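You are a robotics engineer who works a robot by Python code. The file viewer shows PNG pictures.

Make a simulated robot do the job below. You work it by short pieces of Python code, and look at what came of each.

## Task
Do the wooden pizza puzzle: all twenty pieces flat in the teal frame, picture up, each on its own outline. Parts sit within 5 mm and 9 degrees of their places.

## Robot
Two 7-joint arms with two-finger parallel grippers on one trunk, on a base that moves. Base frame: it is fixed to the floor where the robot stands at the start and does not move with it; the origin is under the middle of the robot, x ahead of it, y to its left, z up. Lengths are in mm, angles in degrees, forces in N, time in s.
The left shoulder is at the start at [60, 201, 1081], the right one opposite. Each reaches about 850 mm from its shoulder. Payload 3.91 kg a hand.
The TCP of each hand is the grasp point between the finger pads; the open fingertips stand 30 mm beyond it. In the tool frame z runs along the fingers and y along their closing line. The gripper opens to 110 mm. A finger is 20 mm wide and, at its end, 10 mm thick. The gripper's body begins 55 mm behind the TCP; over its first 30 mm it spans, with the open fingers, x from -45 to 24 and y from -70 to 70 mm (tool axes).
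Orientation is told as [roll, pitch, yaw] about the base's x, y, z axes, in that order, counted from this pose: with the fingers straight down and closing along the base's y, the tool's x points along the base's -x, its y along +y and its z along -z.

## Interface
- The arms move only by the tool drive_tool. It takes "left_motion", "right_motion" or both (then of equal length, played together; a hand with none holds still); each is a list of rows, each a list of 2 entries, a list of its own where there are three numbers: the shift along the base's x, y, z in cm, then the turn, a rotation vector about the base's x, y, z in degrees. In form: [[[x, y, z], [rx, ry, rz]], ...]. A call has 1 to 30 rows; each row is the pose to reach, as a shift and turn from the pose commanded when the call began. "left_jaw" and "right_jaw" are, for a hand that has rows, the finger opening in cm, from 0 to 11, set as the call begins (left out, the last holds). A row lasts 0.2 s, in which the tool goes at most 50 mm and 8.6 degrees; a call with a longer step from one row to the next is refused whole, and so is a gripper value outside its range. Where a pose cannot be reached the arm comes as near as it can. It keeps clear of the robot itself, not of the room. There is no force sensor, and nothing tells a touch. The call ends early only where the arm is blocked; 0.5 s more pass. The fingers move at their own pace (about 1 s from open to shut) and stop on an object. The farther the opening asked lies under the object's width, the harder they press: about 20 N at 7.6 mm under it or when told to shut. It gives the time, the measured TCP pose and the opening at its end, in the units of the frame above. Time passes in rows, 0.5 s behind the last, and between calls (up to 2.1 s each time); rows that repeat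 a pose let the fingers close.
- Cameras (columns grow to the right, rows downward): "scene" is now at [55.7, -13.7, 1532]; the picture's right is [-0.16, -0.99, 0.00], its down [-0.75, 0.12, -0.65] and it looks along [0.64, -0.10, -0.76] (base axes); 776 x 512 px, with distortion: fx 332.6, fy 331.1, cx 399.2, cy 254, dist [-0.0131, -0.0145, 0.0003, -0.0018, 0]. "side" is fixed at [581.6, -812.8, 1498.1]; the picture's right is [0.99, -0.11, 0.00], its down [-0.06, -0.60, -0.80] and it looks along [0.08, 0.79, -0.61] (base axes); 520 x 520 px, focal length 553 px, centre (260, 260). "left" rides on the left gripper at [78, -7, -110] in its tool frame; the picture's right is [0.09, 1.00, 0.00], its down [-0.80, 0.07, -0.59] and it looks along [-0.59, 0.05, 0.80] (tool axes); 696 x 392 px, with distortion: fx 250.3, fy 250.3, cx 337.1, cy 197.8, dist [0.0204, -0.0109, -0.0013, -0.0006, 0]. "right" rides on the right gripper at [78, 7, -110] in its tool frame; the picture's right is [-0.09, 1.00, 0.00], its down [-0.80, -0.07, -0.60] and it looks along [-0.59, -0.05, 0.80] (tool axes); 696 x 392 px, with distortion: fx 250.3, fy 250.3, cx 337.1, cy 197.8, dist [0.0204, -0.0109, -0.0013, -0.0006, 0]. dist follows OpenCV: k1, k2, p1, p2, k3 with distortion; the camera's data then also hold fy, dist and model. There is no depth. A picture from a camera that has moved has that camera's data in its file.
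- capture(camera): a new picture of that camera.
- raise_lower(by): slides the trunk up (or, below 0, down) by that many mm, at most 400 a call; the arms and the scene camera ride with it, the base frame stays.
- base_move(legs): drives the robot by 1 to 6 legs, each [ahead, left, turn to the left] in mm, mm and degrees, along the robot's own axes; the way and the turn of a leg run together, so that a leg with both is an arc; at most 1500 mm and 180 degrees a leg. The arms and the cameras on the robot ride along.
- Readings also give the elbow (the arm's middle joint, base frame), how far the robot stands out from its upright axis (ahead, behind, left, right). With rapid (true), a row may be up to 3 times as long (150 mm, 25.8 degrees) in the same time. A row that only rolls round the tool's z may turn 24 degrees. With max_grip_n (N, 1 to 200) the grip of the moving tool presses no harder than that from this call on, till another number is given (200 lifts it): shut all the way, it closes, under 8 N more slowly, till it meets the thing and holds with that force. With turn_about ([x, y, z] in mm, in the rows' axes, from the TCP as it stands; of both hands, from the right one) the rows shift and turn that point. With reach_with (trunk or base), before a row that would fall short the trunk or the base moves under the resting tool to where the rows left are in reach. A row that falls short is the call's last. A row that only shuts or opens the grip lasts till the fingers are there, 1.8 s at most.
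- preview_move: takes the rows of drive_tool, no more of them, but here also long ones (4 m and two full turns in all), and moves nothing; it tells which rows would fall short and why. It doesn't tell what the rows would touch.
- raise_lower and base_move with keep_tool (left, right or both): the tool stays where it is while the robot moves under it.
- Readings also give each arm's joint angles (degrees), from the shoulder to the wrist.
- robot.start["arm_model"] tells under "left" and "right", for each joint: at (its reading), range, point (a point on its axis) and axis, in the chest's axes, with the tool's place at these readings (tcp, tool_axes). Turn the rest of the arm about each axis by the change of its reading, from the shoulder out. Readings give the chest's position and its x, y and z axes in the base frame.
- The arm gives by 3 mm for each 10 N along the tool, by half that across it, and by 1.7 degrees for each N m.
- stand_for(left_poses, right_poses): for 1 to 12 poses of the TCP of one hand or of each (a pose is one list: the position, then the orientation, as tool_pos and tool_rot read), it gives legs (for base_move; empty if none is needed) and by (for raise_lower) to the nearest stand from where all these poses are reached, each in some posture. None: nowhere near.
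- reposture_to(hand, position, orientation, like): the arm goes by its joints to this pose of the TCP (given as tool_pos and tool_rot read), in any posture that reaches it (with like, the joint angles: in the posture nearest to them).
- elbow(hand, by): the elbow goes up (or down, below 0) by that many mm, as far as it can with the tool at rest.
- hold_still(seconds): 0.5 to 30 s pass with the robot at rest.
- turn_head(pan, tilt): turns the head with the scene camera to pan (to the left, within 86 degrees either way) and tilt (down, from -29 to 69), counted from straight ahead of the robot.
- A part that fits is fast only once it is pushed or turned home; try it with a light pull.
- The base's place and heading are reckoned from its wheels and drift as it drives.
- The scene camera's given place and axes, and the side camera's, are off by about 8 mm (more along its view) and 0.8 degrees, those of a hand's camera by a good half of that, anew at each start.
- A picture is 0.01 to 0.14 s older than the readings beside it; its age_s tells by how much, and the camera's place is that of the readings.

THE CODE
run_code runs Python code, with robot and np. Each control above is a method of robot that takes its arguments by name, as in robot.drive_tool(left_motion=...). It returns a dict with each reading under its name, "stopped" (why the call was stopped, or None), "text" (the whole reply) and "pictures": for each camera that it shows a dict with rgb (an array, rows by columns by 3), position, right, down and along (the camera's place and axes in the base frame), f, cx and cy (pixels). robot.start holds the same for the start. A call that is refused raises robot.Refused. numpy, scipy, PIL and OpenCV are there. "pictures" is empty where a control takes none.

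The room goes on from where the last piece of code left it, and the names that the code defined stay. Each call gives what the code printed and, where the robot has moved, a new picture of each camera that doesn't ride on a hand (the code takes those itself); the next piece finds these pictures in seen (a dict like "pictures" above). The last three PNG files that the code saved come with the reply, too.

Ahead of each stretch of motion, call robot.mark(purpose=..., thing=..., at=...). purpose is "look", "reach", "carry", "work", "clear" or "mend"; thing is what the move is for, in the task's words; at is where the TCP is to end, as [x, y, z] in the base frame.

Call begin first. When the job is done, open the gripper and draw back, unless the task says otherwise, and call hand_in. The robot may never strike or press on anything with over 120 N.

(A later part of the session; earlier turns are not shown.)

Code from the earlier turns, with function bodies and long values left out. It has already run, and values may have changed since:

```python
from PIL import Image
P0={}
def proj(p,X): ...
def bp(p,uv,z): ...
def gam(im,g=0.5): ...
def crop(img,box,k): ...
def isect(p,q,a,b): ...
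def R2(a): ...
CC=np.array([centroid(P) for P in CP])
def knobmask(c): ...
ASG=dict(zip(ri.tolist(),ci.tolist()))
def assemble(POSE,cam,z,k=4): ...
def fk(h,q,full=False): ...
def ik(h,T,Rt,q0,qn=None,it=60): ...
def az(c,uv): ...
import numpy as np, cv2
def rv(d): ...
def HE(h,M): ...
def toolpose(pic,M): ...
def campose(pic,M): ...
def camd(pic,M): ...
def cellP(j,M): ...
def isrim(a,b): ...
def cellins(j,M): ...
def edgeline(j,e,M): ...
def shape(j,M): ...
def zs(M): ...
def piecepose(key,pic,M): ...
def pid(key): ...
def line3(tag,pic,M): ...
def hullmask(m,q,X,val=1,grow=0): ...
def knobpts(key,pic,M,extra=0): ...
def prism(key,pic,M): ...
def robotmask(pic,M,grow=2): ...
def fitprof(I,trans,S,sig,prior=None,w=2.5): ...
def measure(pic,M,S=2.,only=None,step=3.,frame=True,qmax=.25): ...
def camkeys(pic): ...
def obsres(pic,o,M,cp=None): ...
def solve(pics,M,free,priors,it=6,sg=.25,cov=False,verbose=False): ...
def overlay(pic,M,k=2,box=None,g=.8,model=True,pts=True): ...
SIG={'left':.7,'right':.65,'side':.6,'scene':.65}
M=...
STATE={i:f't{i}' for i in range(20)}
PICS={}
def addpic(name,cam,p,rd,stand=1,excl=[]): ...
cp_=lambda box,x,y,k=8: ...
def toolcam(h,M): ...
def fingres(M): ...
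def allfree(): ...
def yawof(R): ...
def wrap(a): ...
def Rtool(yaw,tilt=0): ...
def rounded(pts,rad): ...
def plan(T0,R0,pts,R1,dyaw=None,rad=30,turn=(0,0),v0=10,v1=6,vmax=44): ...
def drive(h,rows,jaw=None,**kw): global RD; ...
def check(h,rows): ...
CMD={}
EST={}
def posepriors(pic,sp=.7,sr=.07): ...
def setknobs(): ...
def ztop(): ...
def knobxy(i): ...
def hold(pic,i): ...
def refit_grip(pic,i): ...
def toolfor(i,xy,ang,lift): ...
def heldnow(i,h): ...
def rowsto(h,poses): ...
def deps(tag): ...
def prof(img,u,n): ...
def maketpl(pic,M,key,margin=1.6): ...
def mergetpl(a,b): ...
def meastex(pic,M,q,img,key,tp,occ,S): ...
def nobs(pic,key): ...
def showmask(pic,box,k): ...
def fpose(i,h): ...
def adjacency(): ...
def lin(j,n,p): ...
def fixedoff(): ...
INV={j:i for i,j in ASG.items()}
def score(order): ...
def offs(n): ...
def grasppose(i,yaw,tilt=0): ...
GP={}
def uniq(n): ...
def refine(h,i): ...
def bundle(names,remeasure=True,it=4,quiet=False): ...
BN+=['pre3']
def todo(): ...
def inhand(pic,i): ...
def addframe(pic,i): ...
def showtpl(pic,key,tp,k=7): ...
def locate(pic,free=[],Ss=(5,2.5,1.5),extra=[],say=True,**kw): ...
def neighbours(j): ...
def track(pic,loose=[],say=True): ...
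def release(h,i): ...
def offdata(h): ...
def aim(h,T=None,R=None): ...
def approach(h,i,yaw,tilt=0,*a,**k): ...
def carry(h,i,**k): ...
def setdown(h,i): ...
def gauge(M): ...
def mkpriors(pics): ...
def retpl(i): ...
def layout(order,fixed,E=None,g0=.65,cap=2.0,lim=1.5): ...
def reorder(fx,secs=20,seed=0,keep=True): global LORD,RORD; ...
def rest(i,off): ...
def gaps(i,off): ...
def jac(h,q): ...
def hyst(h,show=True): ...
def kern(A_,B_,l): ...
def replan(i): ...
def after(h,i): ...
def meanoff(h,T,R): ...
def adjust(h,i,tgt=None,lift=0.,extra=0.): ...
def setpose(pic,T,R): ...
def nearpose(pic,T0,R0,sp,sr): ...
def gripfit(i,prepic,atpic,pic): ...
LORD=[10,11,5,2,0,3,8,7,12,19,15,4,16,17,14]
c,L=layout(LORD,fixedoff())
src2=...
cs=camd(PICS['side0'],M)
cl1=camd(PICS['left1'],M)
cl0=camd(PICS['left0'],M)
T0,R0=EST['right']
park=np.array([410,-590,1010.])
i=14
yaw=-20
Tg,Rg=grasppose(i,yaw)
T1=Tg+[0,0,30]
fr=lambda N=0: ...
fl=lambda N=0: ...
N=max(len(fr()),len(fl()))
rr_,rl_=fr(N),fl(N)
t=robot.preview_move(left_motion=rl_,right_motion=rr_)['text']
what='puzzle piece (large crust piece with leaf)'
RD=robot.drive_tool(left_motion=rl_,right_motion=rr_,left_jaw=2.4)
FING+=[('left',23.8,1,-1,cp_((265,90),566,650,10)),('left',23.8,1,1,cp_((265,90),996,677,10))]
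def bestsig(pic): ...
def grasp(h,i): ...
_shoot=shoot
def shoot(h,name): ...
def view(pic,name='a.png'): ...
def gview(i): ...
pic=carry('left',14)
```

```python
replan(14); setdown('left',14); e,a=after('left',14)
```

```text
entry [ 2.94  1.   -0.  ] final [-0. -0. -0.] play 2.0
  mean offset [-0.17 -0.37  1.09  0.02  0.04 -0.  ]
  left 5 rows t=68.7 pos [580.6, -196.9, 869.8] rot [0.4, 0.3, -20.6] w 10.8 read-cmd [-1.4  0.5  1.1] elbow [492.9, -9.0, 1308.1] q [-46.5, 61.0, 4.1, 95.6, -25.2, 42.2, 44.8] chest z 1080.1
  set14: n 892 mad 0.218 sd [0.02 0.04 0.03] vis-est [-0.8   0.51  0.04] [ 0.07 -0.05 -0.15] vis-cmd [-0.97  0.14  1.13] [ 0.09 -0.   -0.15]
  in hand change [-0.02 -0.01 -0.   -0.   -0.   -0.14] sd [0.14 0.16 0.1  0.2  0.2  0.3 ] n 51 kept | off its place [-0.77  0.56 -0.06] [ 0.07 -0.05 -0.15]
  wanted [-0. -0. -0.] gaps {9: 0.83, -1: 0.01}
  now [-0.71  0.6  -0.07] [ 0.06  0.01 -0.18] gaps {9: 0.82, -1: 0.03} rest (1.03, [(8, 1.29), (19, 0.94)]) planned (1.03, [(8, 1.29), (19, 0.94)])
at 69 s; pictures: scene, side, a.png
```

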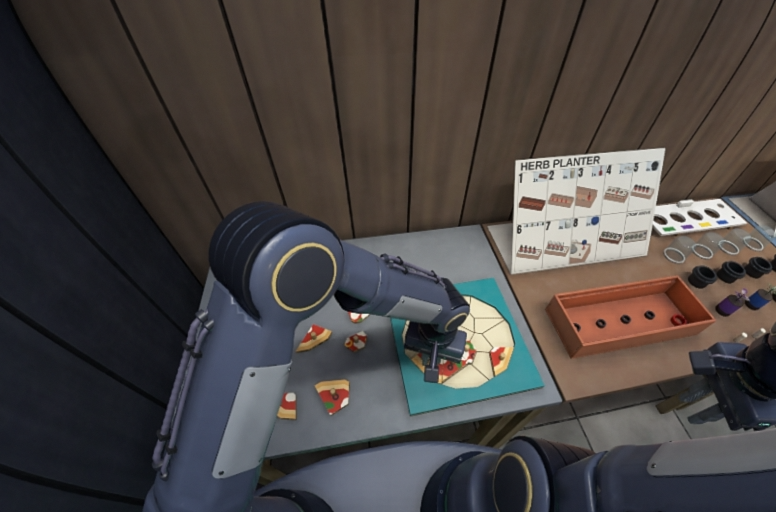

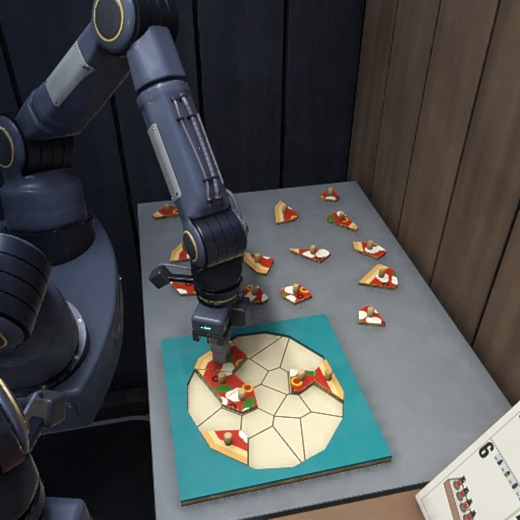

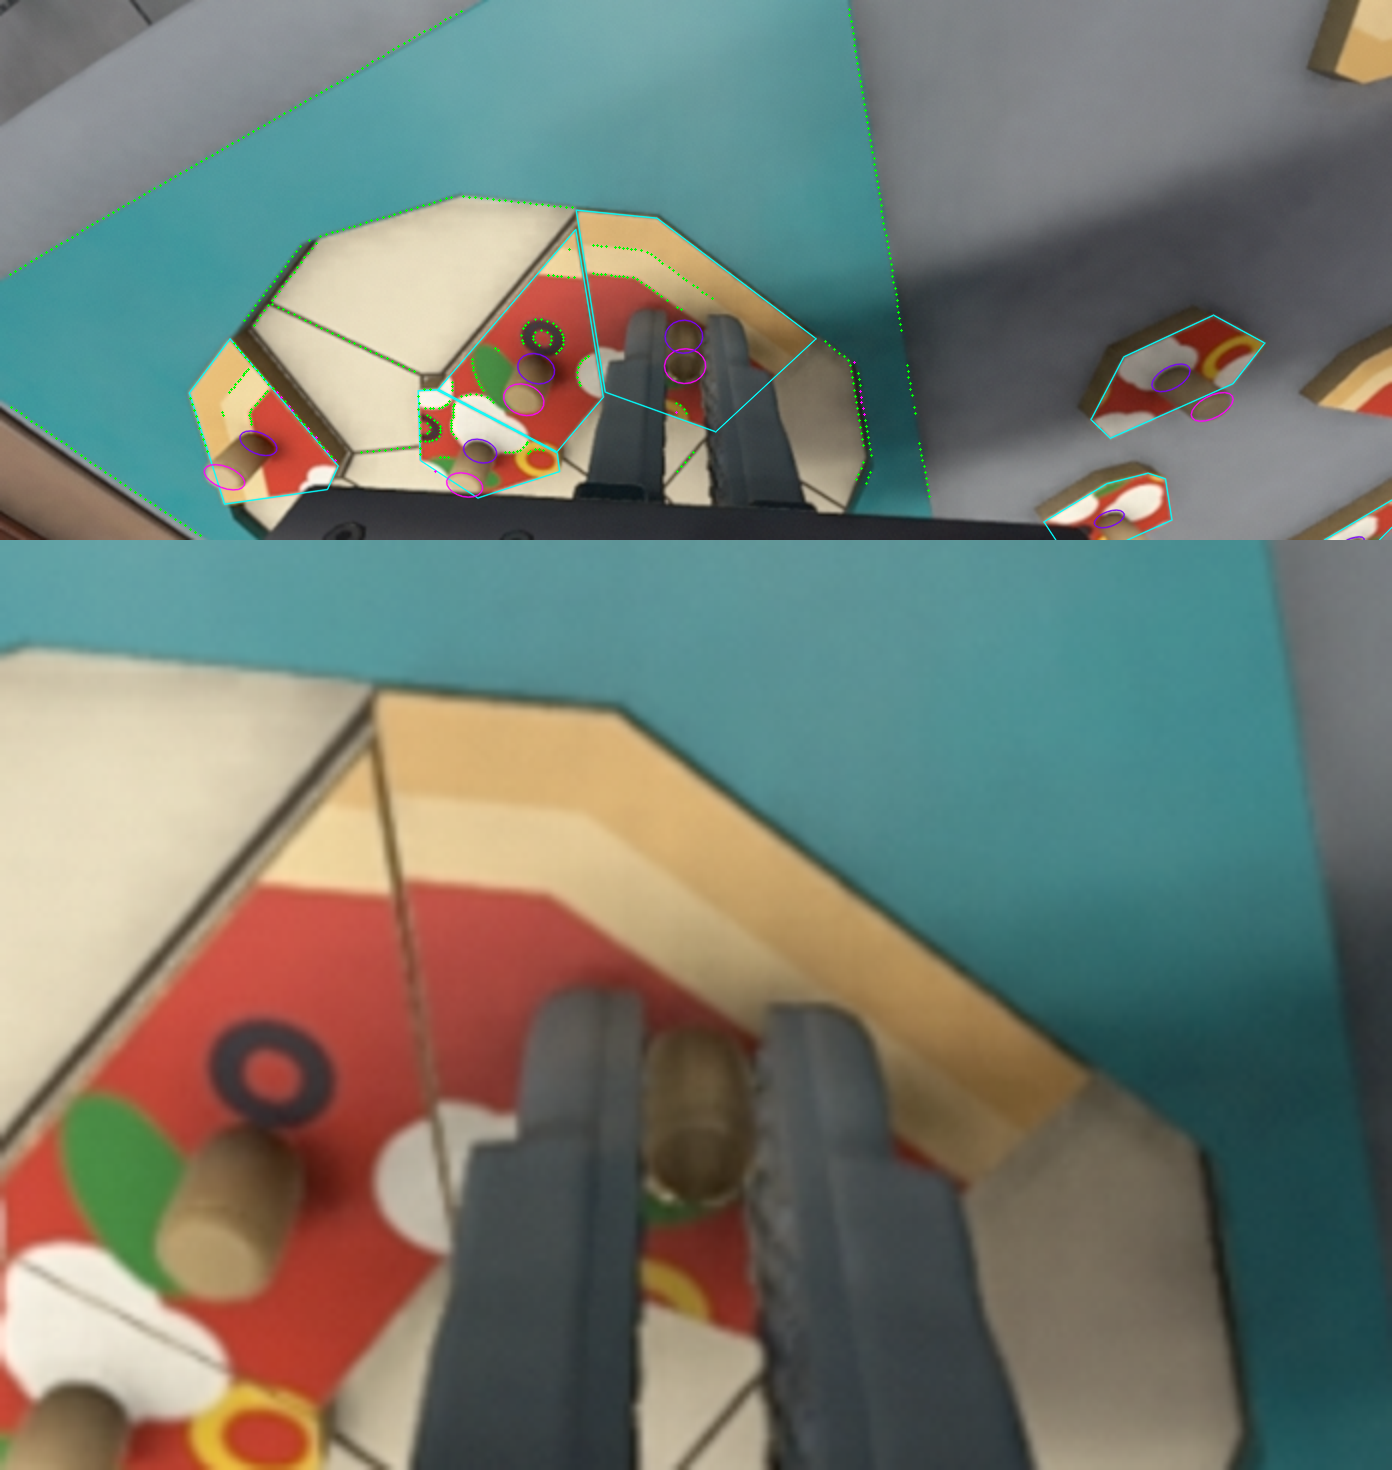

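```python
SHL=np.array([279,115.])
WHAT={4:'small, two cheeses',5:'crust with cheese and olive',6:'short crust with cheese',7:'long, pepper and leaf',8:'small, far left corner',9:'long pointed, with cheese',10:'crust with pepper',11:'cheese, olive and pepper',12:'small, cheese and pepper',13:'crust with a dab of cheese',15:'cheese, olive and leaf',16:'pepper ring, near left',17:'long crust with cheese',18:'wide crust with olive and leaf'}
LIM={5:(-55,65),6:(-20,30),7:(-55,65),8:(-55,55),15:(-50,70),16:(-50,70),10:(-80,120)}
def yawplan(y0):
    seq=[INV[j] for j in LORD if STATE[INV[j]][0]=='t']; azi=lambda p:np.degrees(np.arctan2(*(p-SHL)[::-1])); ok=lambda y,p:abs(y-azi(p)+22)<=150
    best={y0:(0,[])}; prev=EST['left'][0][:2]
    for i in seq:
        p=M[STATE[i]][:2]; c=CC[ASG[i]]; th=wrap(M[STATE[i]][2]); nb={}
        for yp in range(-170,171,5):
            lo,hi=LIM.get(i,(-180,180))
            if not(lo<=yp<=hi and ok(yp,p)): continue
            for d in(-th,-th+360,-th-360):
                yq=yp+d
                if abs(d)>200 or not ok(yq,c): continue
                camp=p-100*R2(yp)[:,0]; pen=2*(camp[0]<455 and camp[1]<190)+.3*(abs(yp-azi(p)+22)/100)**2+.3*(abs(yq-azi(c)+22)/100)**2
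                free_=np.linalg.norm(p-prev)/44*8
                cost,path=min((v[0]+max(0,abs(yp-y)-free_)/8+abs(yp-y)/60+abs(d)/8+pen,v[1]) for y,v in best.items())
                if yq not in nb or cost<nb[yq][0]: nb[yq]=(cost,path+[(i,yp,round(d,1),round(yq))])
        best=nb; prev=c
    return min(best.values())[1]
def nextpiece():
    y0=yawof(EST['left'][1]); y0=y0-360 if y0>115 else y0
    pl_=yawplan(y0); i,yp,d,yq=pl_[0]; print('  plan',pl_)
    pic=approach('left',i,yp,0,'puzzle piece ('+WHAT[i]+')',dyaw=yp-y0); GP[i]['d']=d; return i,pic
def fetch(i):
    grasp('left',i); refine('left',i); d=wrap(yawof(toolfor(i,CC[ASG[i]],0,11)[1])-yawof(EST['left'][1])); d+=360*round((GP[i]['d']-d)/360)
    pic=carry('left',i,dyaw=d); addframe(pic,i); track(pic); view(pic); gview(i); replan(i); return pic
release('left',14)
i,pic=nextpiece(); Image.fromarray(overlay(pic,M,2)).save('c.png')
```

```text
left 1 rows t=69.5 pos [580.5, -196.7, 870.2] rot [0.4, 0.4, -20.6] w 23.7 read-cmd [-1.5  0.7  1.5] elbow [492.9, -9.0, 1308.1] q [-46.5, 61.0, 4.1, 95.6, -25.2, 42.4, 44.7] chest z 1080.1
  rel14: n 645 mad 0.151 sd [0.06 0.04 0.07] vis-est [-0.13  0.2   0.38] [ 0.09  0.03 -0.  ] vis-cmd [-1.01  0.4   1.51] [ 0.16  0.08 -0.18]
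  released: off [-0.81  0.64  0.1 ] shift [-0.09  0.04  0.27] sd [0.1  0.09 0.16] n 88
  plan [(13, 30, np.float64(-117.5), -87), (18, -35, np.float64(-93.9), -129), (6, 30, np.float64(-186.0), -156), (5, -55, np.float64(-91.8), -147), (10, -80, np.float64(147.7), 68), (17, -20, np.float64(32.4), 12), (16, -25, np.float64(-12.0), -37), (7, -55, np.float64(110.0), 55), (11, -30, np.float64(107.9), 78), (4, 30, np.float64(-18.1), 12), (9, -50, np.float64(125.9), 76), (15, 70, np.float64(-63.9), 6), (12, 10, np.float64(-87.8), -78), (8, -55, np.float64(132.6), 78)]
  left 10 rows t=71.9 pos [667.1, 62.0, 886.9] rot [0.0, 0.1, 29.9] w 23.7 read-cmd [-0.8  1.4  0.2] elbow [492.9, 135.1, 1341.7] q [-23.2, 43.7, -13.2, 106.1, -17.2, 37.0, 52.4] chest z 1081.2
  pre13: n 546 mad 0.235 sd [0.06 0.06 0.03] vis-est [-0.81  1.03 -0.84] [-0.11  0.15  0.09] vis-cmd [-1.34  0.9   0.26] [-0.12  0.22 -0.01]
  piece 13 moved in model [-0.02 -0.07  0.01] n 97 mad 0.16
at 72 s; pictures: scene, side, c.png
```

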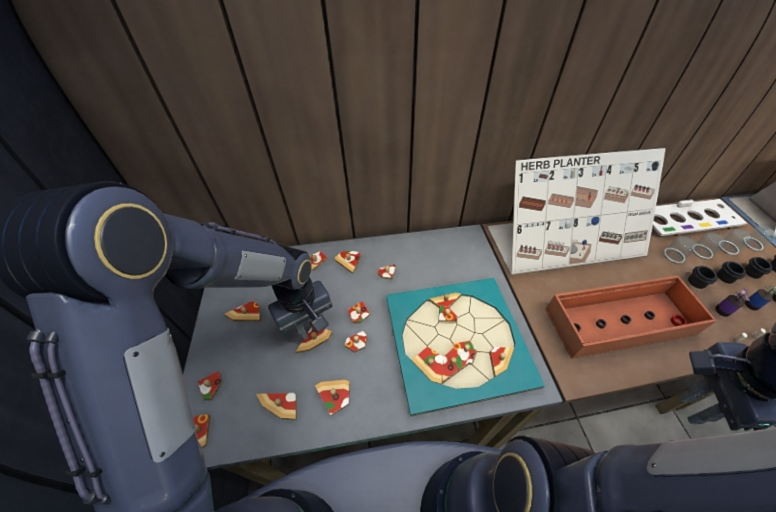

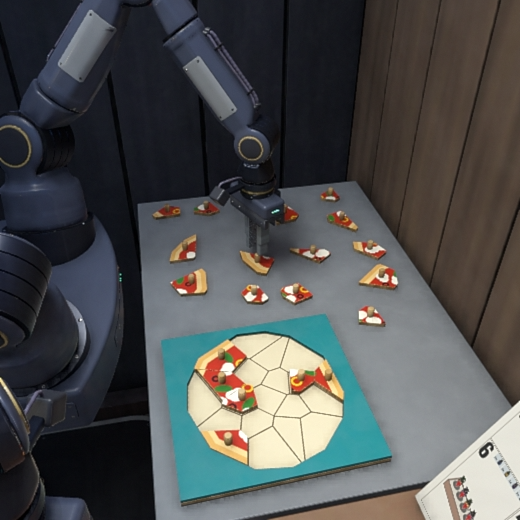

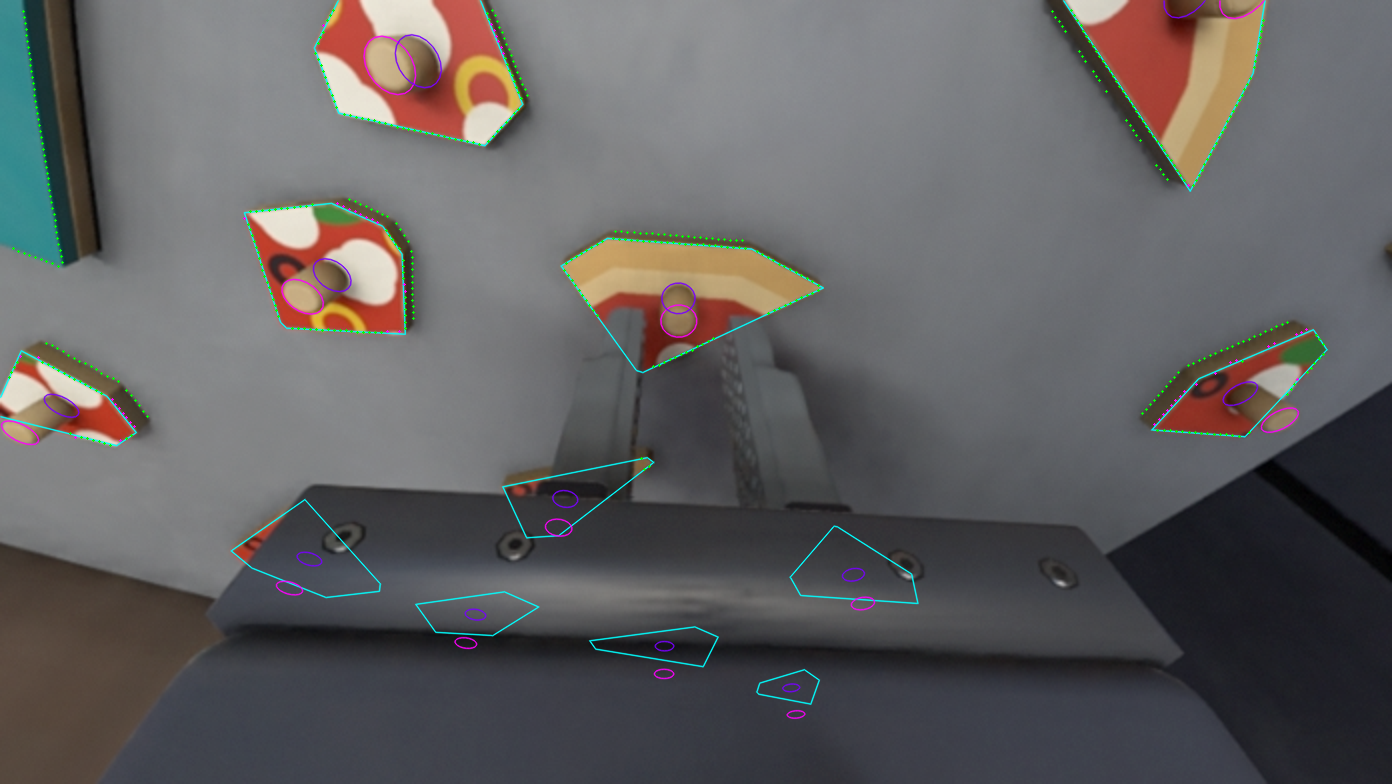

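```python
def frameshift(p=None):
    """the frame's shift since the start, by the fixed side camera"""
    out=[]
    for pp in (P0['side'],p or robot.capture(camera='side')['pictures']['side']):
        pic=dict(name='tmp',cam='side',p=pp,stand=1,keys=[k for k in STATE.values() if k[0]=='f'],excl=[]); q=camd(pic,M)
        obs=[o for o in measure(pic,M,S=2,only=[]) if o['tag'][0]=='R' and o['tag'][1][0]=='F']; d={}
        for o in obs:
            a,b=line3(o['tag'],pic,M); n=np.cross(b-a,[0,0,1]); n/=np.linalg.norm(n); X=bp(q,o['uv'],a[2]); s=(X-a)@(b-a)/((b-a)@(b-a)); r=(X-a)@n
            for nm,m in(('a',s<.5),('b',s>=.5)):
                if m.sum()>6: d[o['tag'][1]+nm]=np.median(r[m])
        out.append(d)
    return {k:round(float(out[1][k]-out[0][k]),2) for k in out[0] if k in out[1]}
print(frameshift())
pic=fetch(13)
```

```text
{'F0a': -0.02, 'F0b': 0.04, 'F1a': -0.0, 'F1b': -0.03, 'F2a': -0.04, 'F2b': 0.01, 'F3a': 0.03, 'F3b': -0.01}
  left 3 rows t=72.9 pos [666.6, 60.7, 861.0] rot [0.0, 0.1, 30.0] w 23.7 read-cmd [-1.3  0.3  1.2] elbow [508.4, 127.9, 1330.0] q [-22.5, 47.5, -13.5, 106.0, -17.5, 33.1, 52.8] chest z 1081.2
  at13: n 530 mad 0.263 sd [0.05 0.05 0.03] vis-est [-0.53 -0.45  0.24] [-0.07  0.05 -0.01] vis-cmd [-1.16 -0.46  1.25] [-0.05  0.12 -0.1 ]
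  knob in tool [-0.73  0.11 23.24] n 124 good 124
  left 1 rows t=73.6 pos [665.9, 60.0, 862.3] rot [-0.1, 0.0, 29.8] w 11.0 read-cmd [-2.  -0.4  2.5] elbow [510.4, 130.0, 1329.0] q [-22.8, 47.3, -13.7, 106.4, -17.6, 32.8, 53.0] chest z 1081.2
  table pose change [0.01 0.06 0.02] sd [0.14 0.11 0.07] z [819.45   7.78   9.2   14.87] ins [0.6 1. ] he [-0.52 -2.5   6.37 -0.17 -0.13  0.19]
  grip13: n 592 mad 0.206 sd [0.05 0.05 0.03] vis-est [-0.99 -0.09  0.41] [ 0.05 -0.11 -0.02] vis-cmd [-2.15 -0.55  1.65] [-0.    0.01 -0.12]
  held [-0.99 -1.41 34.18 -0.02  0.12 -0.27] change [-0.86 -0.16  0.34 -0.02  0.12 -0.27] sd [0.06 0.1  0.1  0.19 0.19 0.15] n 177 tpl 88 knob in tool [-1.61 -0.03 34.18]
  entry [ 2.24 -1.88 -0.  ] final [ 0.1   0.68 -0.  ] play 2.0
  left 18 rows t=77.7 pos [636.9, -163.2, 881.4] rot [0.0, -0.1, -87.5] w 11.0 read-cmd [-2.6  0.9  0.6] elbow [541.5, 62.2, 1286.3] q [-29.5, 61.1, 17.4, 91.4, -40.9, 50.5, -20.4] chest z 1081.7
  hov13: n 619 mad 0.196 sd [0.07 0.05 0.05] vis-est [-0.74  0.67 -0.19] [-0.05 -0.17  0.25] vis-cmd [-1.54  0.72  0.96] [-0.   -0.23  0.16]
  in hand change [-0.03  0.02 -0.   -0.    0.    0.03] sd [0.1  0.33 0.1  0.2  0.2  0.33] n 24 kept | off its place [ 1.61 -1.24 11.1 ] [-0.05 -0.17  0.25]
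  grip13: n 592 mad 0.204 sd [0.05 0.05 0.03] vis-est [-0.97 -0.13  0.38] [ 0.04 -0.11 -0.03] vis-cmd [-2.13 -0.59  1.62] [-0.01  0.01 -0.12]
  held [-0.96 -1.4  34.13 -0.02  0.12 -0.27] change [-0.86 -0.16  0.34 -0.02  0.12 -0.27] sd [0.06 0.1  0.1  0.19 0.19 0.15] n 176 tpl 88 knob in tool [-1.59 -0.01 34.13]
  hov13: n 620 mad 0.177 sd [0.06 0.05 0.05] vis-est [-0.75  0.62 -0.23] [-0.03 -0.16  0.24] vis-cmd [-1.55  0.66  0.92] [ 0.01 -0.22  0.15]
  in hand change [-0.03  0.02 -0.   -0.    0.    0.03] sd [0.1  0.33 0.1  0.2  0.2  0.33] n 24 kept | off its place [ 1.6  -1.26 11.11] [-0.04 -0.17  0.24]
   placed 2 cell 9 moved [-0.04 -0.13  0.  ] sd [0.07 0.08 0.14] n 55 now [ 1.02  0.35 -0.11]
  entry [ 2.1  -1.83 -0.  ] final [ 0.1   0.68 -0.  ] play 2.0
at 78 s; pictures: scene, side, a.png, b.png
```

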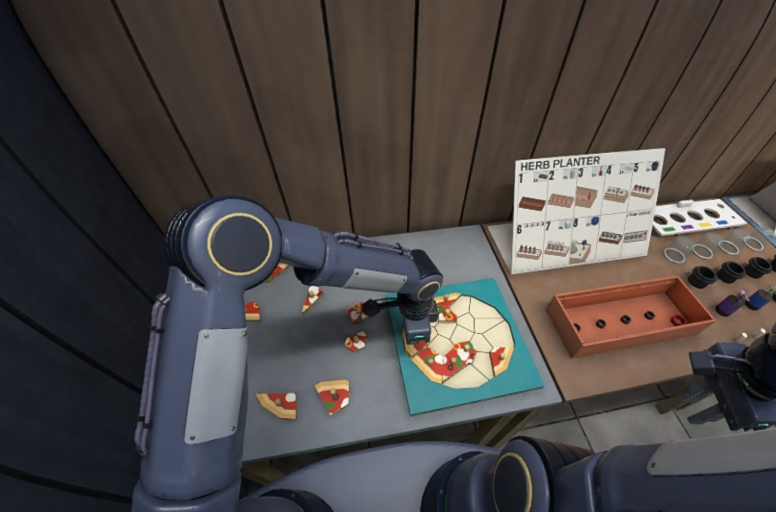

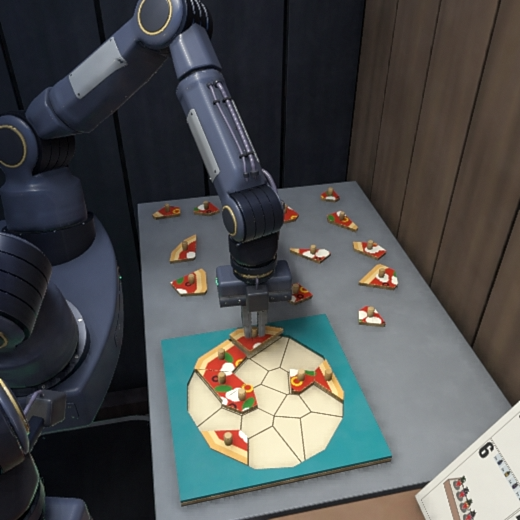

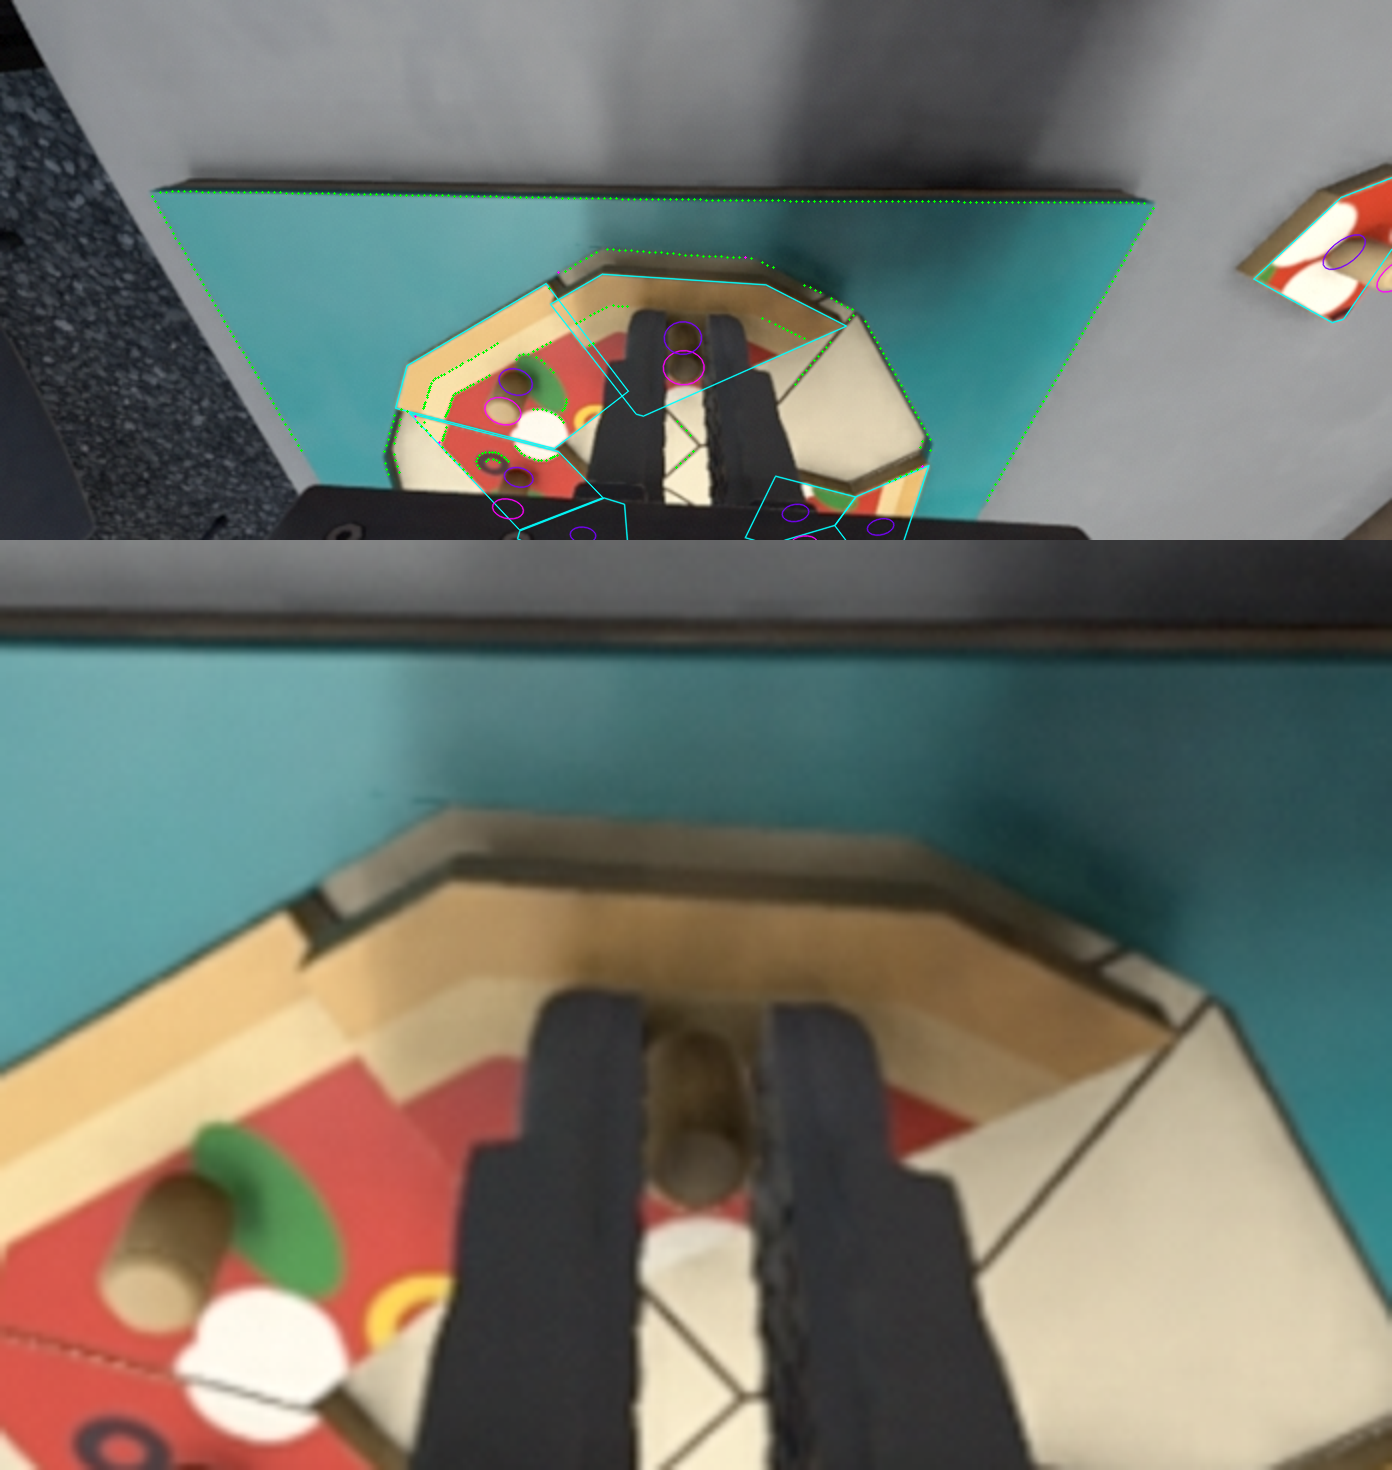

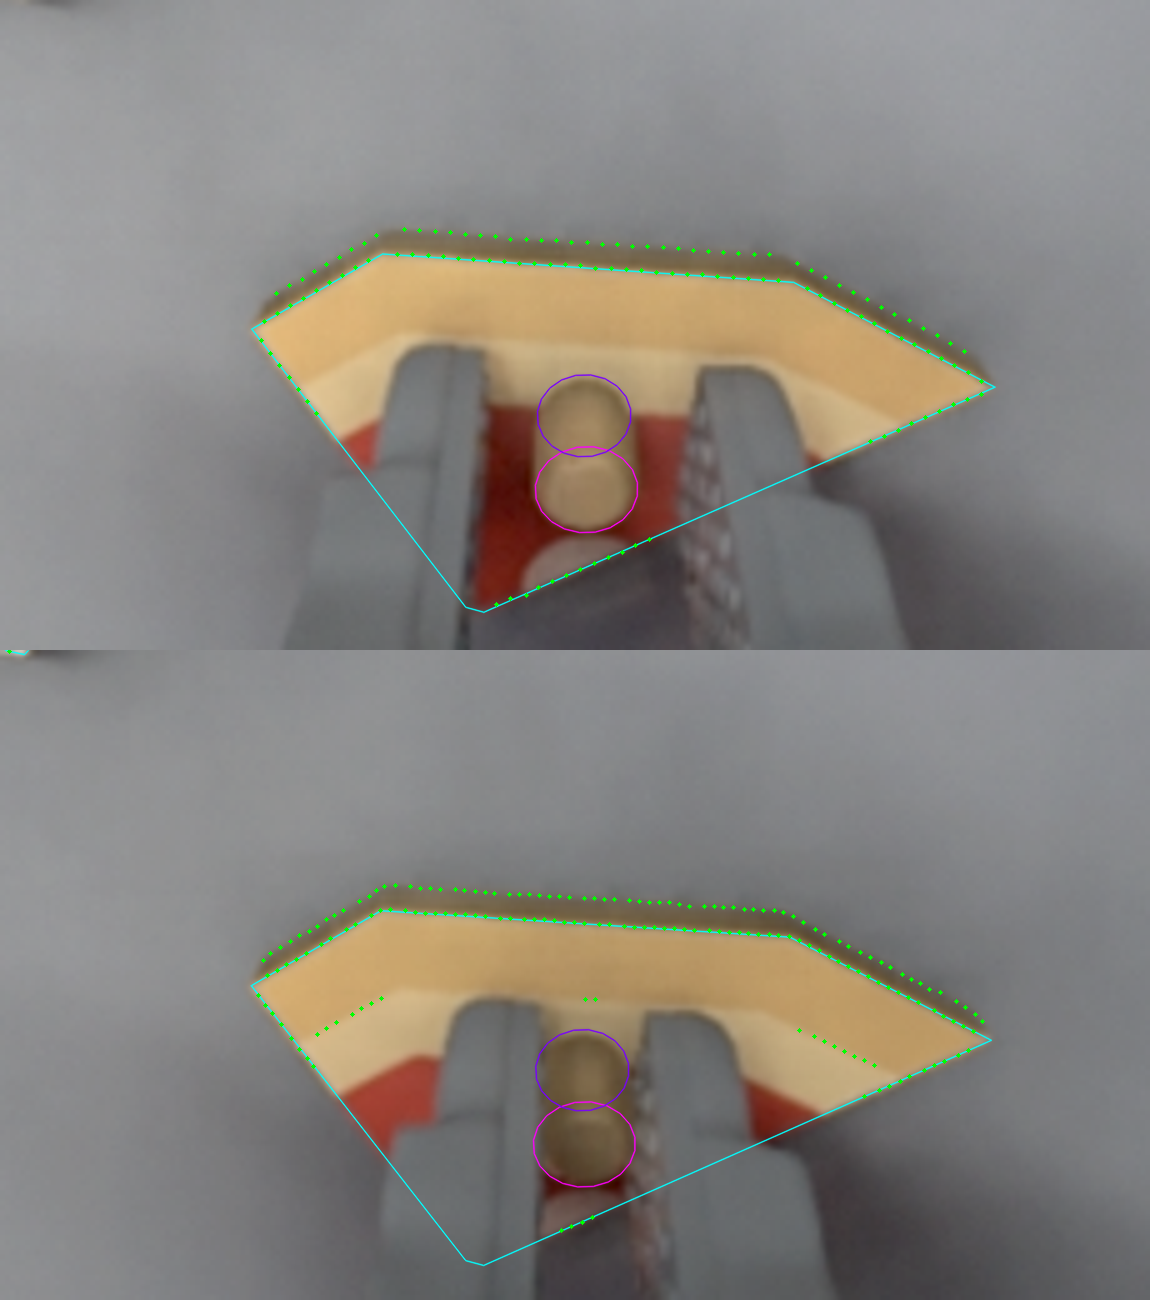

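```python
def good(i,e,a):
    off=np.r_[e[:2],a[2]]; return e[2]<1.3 and np.abs(a[:2]).max()<1 and np.linalg.norm(e[:2])<2.6 and rest(i,off)[0]<rest(i,GP[i]['fin'])[0]+.16
def finish(i,more=True):
    setdown('left',i); e,a=after('left',i)
    if not good(i,e,a): print('NOT RELEASED'); return None
    release('left',i)
    if more:
        k,pic=nextpiece(); Image.fromarray(overlay(pic,M,2,(0,0,696,280))).save('c.png'); return k
k=finish(13)
```

```text
mean offset [-0.87  0.09  1.12  0.02  0.04 -0.07]
  left 5 rows t=78.9 pos [637.2, -162.4, 871.4] rot [0.0, -0.1, -87.5] w 11.0 read-cmd [-0.2 -0.7  2. ] elbow [543.4, 55.4, 1282.2] q [-29.6, 62.1, 16.7, 91.9, -41.5, 49.0, -19.8] chest z 1081.7
  set13: n 523 mad 0.133 sd [0.06 0.04 0.05] vis-est [-0.12 -0.82  0.17] [-0.11 -0.16  0.3 ] vis-cmd [-0.99 -0.72  1.29] [-0.09 -0.13  0.23]
  in hand change [-0.    0.11 -0.   -0.    0.    0.1 ] sd [0.1  0.32 0.1  0.2  0.2  0.33] n 24 kept | off its place [ 0.08 -0.21  0.07] [-0.11 -0.16  0.3 ]
  wanted [ 0.1   0.68 -0.  ] gaps {10: 1.29, -1: 0.96}
   placed 14 cell 10 moved [-0.06 -0.16 -0.03] sd [0.11 0.1  0.19] n 81 now [-0.88  0.38  0.08]
  now [ 0.12 -0.22  0.04] [-0.15 -0.13  0.3 ] gaps {10: 1.43, -1: 0.96} rest (1.45, [(8, 1.3), (19, 0.59)]) planned (0.95, [(8, 1.3), (19, 0.95)])
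NOT RELEASED
at 79 s; pictures: scene, side, a.png
```

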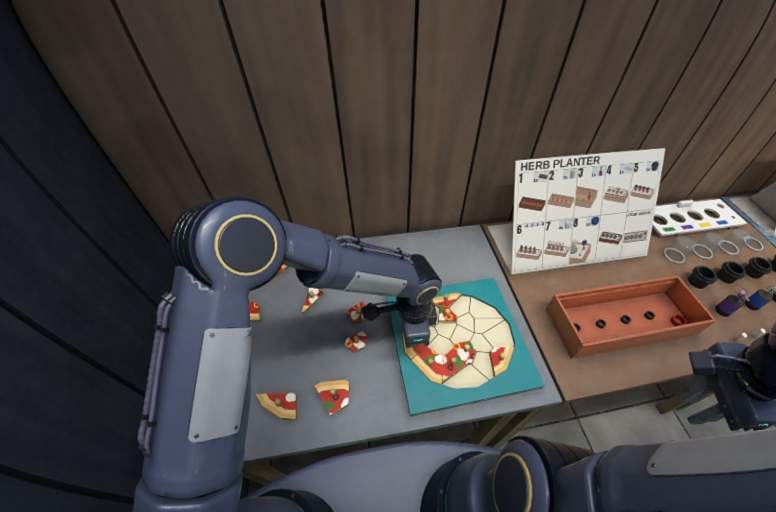

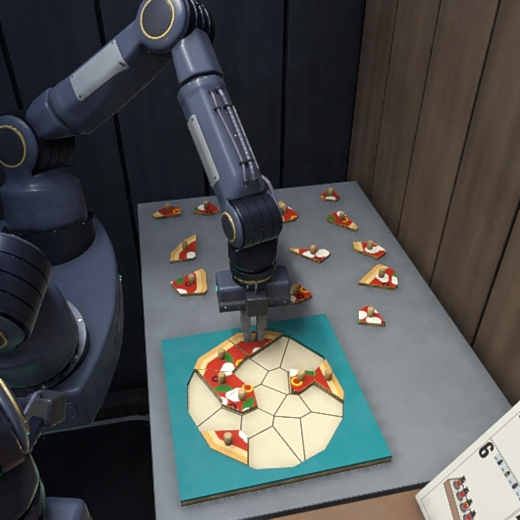

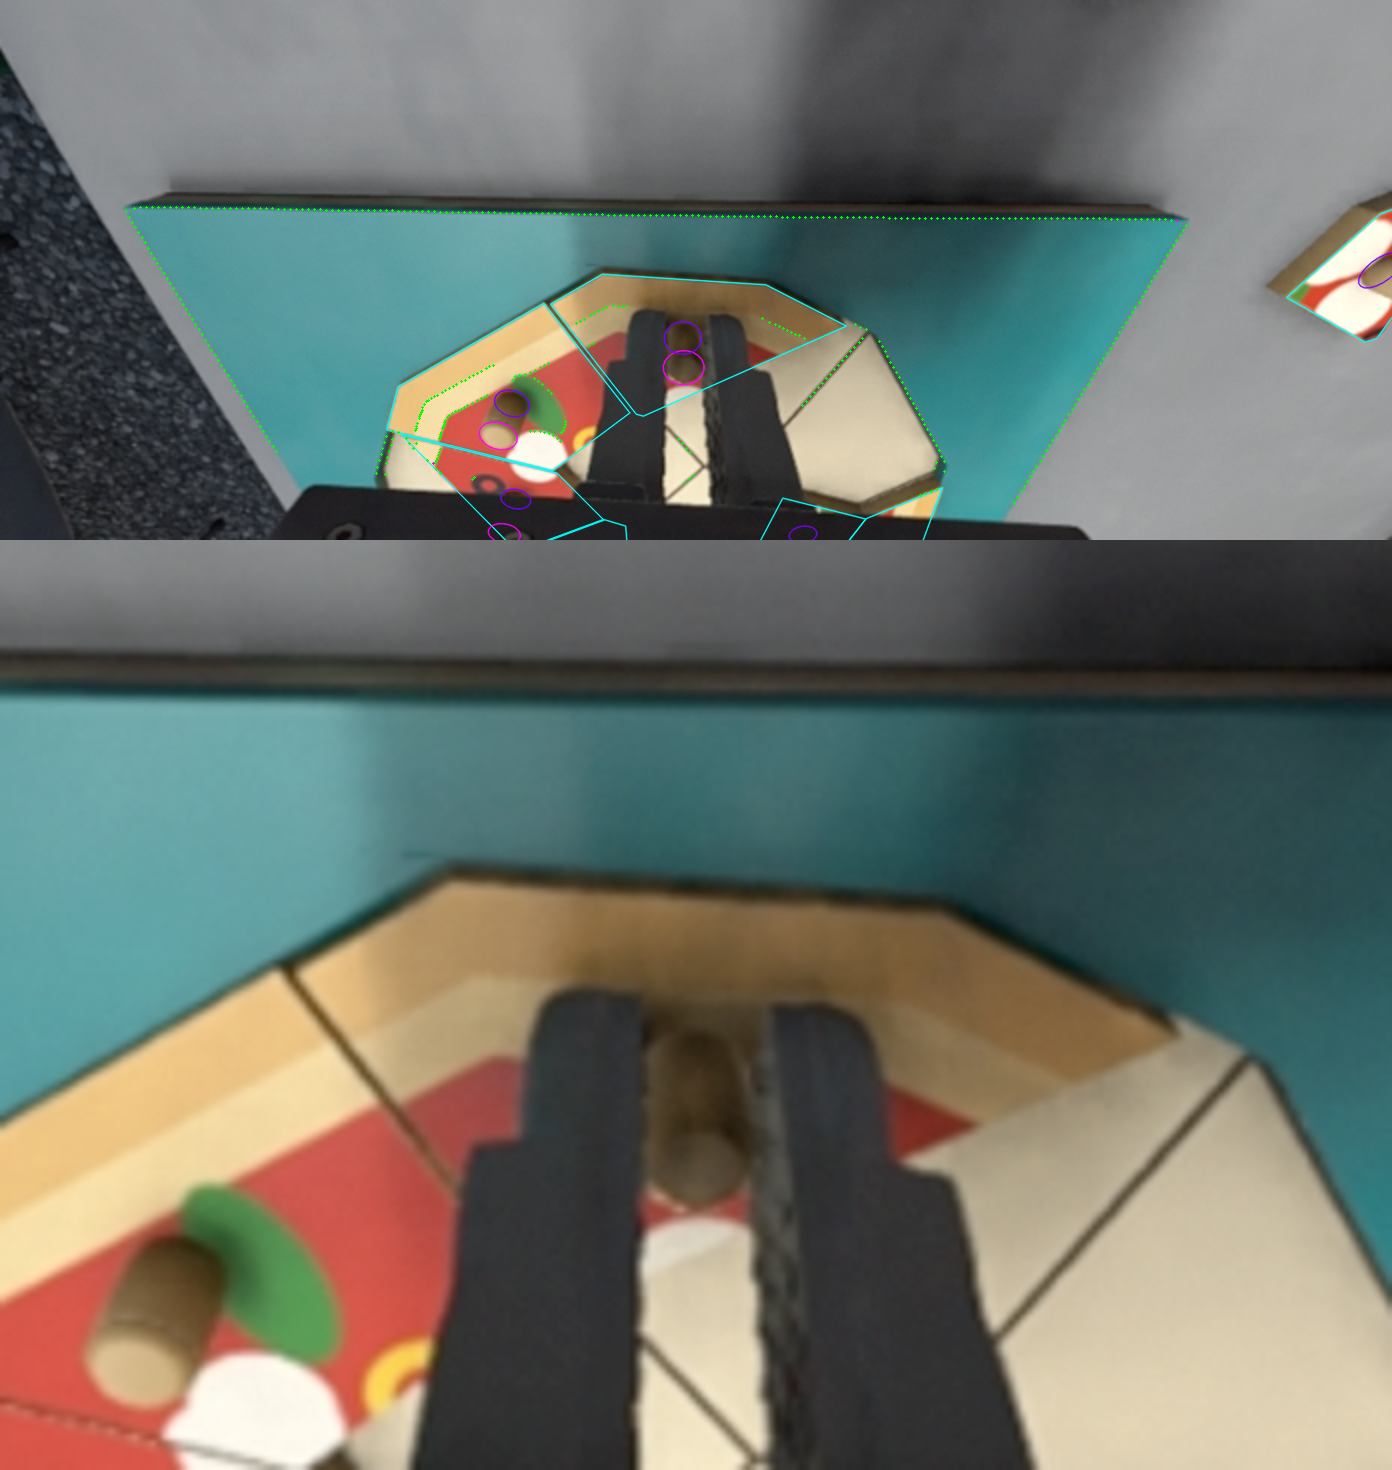

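```python
for t in ([0,.7,0],[-.4,.8,0],[-.2,.95,0]): print(t,rest(13,np.array(t)),gaps(13,np.array(t)))
e,a=adjust('left',13,np.array([-.25,.85,0.1]),extra=.2)
if good(13,e,a):
    release('left',13); k,pic=nextpiece(); Image.fromarray(overlay(pic,M,2,(0,0,696,280))).save('c.png')
```

```text
[0, 0.7, 0] (0.94, [(8, 1.3), (19, 0.95)]) {10: 1.96, -1: 0.32}
[-0.4, 0.8, 0] (0.93, [(8, 1.3), (19, 0.96)]) {10: 1.7, -1: 0.14}
[-0.2, 0.95, 0] (0.88, [(8, 1.3), (19, 1.03)]) {10: 1.95, -1: 0.06}
  left 2 rows t=80.1 pos [636.4, -161.8, 871.5] rot [0.0, -0.2, -87.8] w 11.0 read-cmd [-0.6 -1.3  2.2] elbow [548.2, 59.6, 1281.4] q [-29.3, 62.0, 16.8, 92.1, -41.6, 48.9, -20.3] chest z 1079.7
  adj13: n 515 mad 0.112 sd [0.07 0.04 0.05] vis-est [ 0.3  -0.03 -0.27] [-0.16 -0.1  -0.24] vis-cmd [-0.64 -0.74  1.  ] [-0.3  -0.2  -0.01]
  in hand change [-0.05  0.14 -0.   -0.   -0.    0.02] sd [0.1  0.32 0.1  0.2  0.2  0.33] n 23 kept | off its place [ 0.05  0.92 -0.26] [-0.16 -0.1  -0.14]
  now [ 0.06  0.92 -0.29] [-0.19 -0.08 -0.14] gaps {10: 2.14, -1: 0.04} rest (0.87, [(8, 1.3), (19, 1.04)]) planned (0.95, [(8, 1.3), (19, 0.95)])
  left 1 rows t=80.9 pos [636.3, -159.3, 870.2] rot [-0.1, 0.1, -87.9] w 24.1 read-cmd [-0.7  1.2  0.9] elbow [548.2, 59.6, 1281.4] q [-29.3, 62.1, 16.7, 92.1, -41.7, 49.1, -20.4] chest z 1079.7
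  rel13: n 455 mad 0.101 sd [0.08 0.05 0.05] vis-est [ 0.22  1.76 -0.65] [ 0.24  0.07 -0.  ] vis-cmd [-0.39  1.04  0.32] [-0.08 -0.11 -0.01]
  released: off [0.02 0.97 0.07] shift [-0.04  0.04  0.21] sd [0.16 0.11 0.18] n 38
  plan [(18, -35, np.float64(-93.8), -129), (6, 30, np.float64(-186.1), -156), (5, -55, np.float64(-91.7), -147), (10, -80, np.float64(147.7), 68), (17, -20, np.float64(32.3), 12), (16, -25, np.float64(-12.0), -37), (7, -55, np.float64(109.9), 55), (11, -30, np.float64(108.1), 78), (4, 30, np.float64(-18.1), 12), (9, -50, np.float64(125.9), 76), (15, 70, np.float64(-63.9), 6), (12, 10, np.float64(-87.9), -78), (8, -55, np.float64(132.6), 78)]
  left 10 rows t=83.3 pos [534.3, 11.7, 889.0] rot [-0.1, -0.1, -35.1] w 24.1 read-cmd [-2.1  2.6  2.3] elbow [455.8, 137.4, 1367.2] q [-28.5, 36.6, -1.7, 129.9, -37.4, 27.9, 22.1] chest z 1079.7
  pre18: n 403 mad 0.120 sd [0.05 0.09 0.07] vis-est [-1.36  2.22  0.82] [-0.2   0.17 -0.05] vis-cmd [-2.13  1.95  1.9 ] [-0.23  0.12 -0.08]
  piece 18 moved in model [ 0.05 -0.03  0.17] n 75 mad 0.12
at 83 s; pictures: scene, side, a.png, c.png
```

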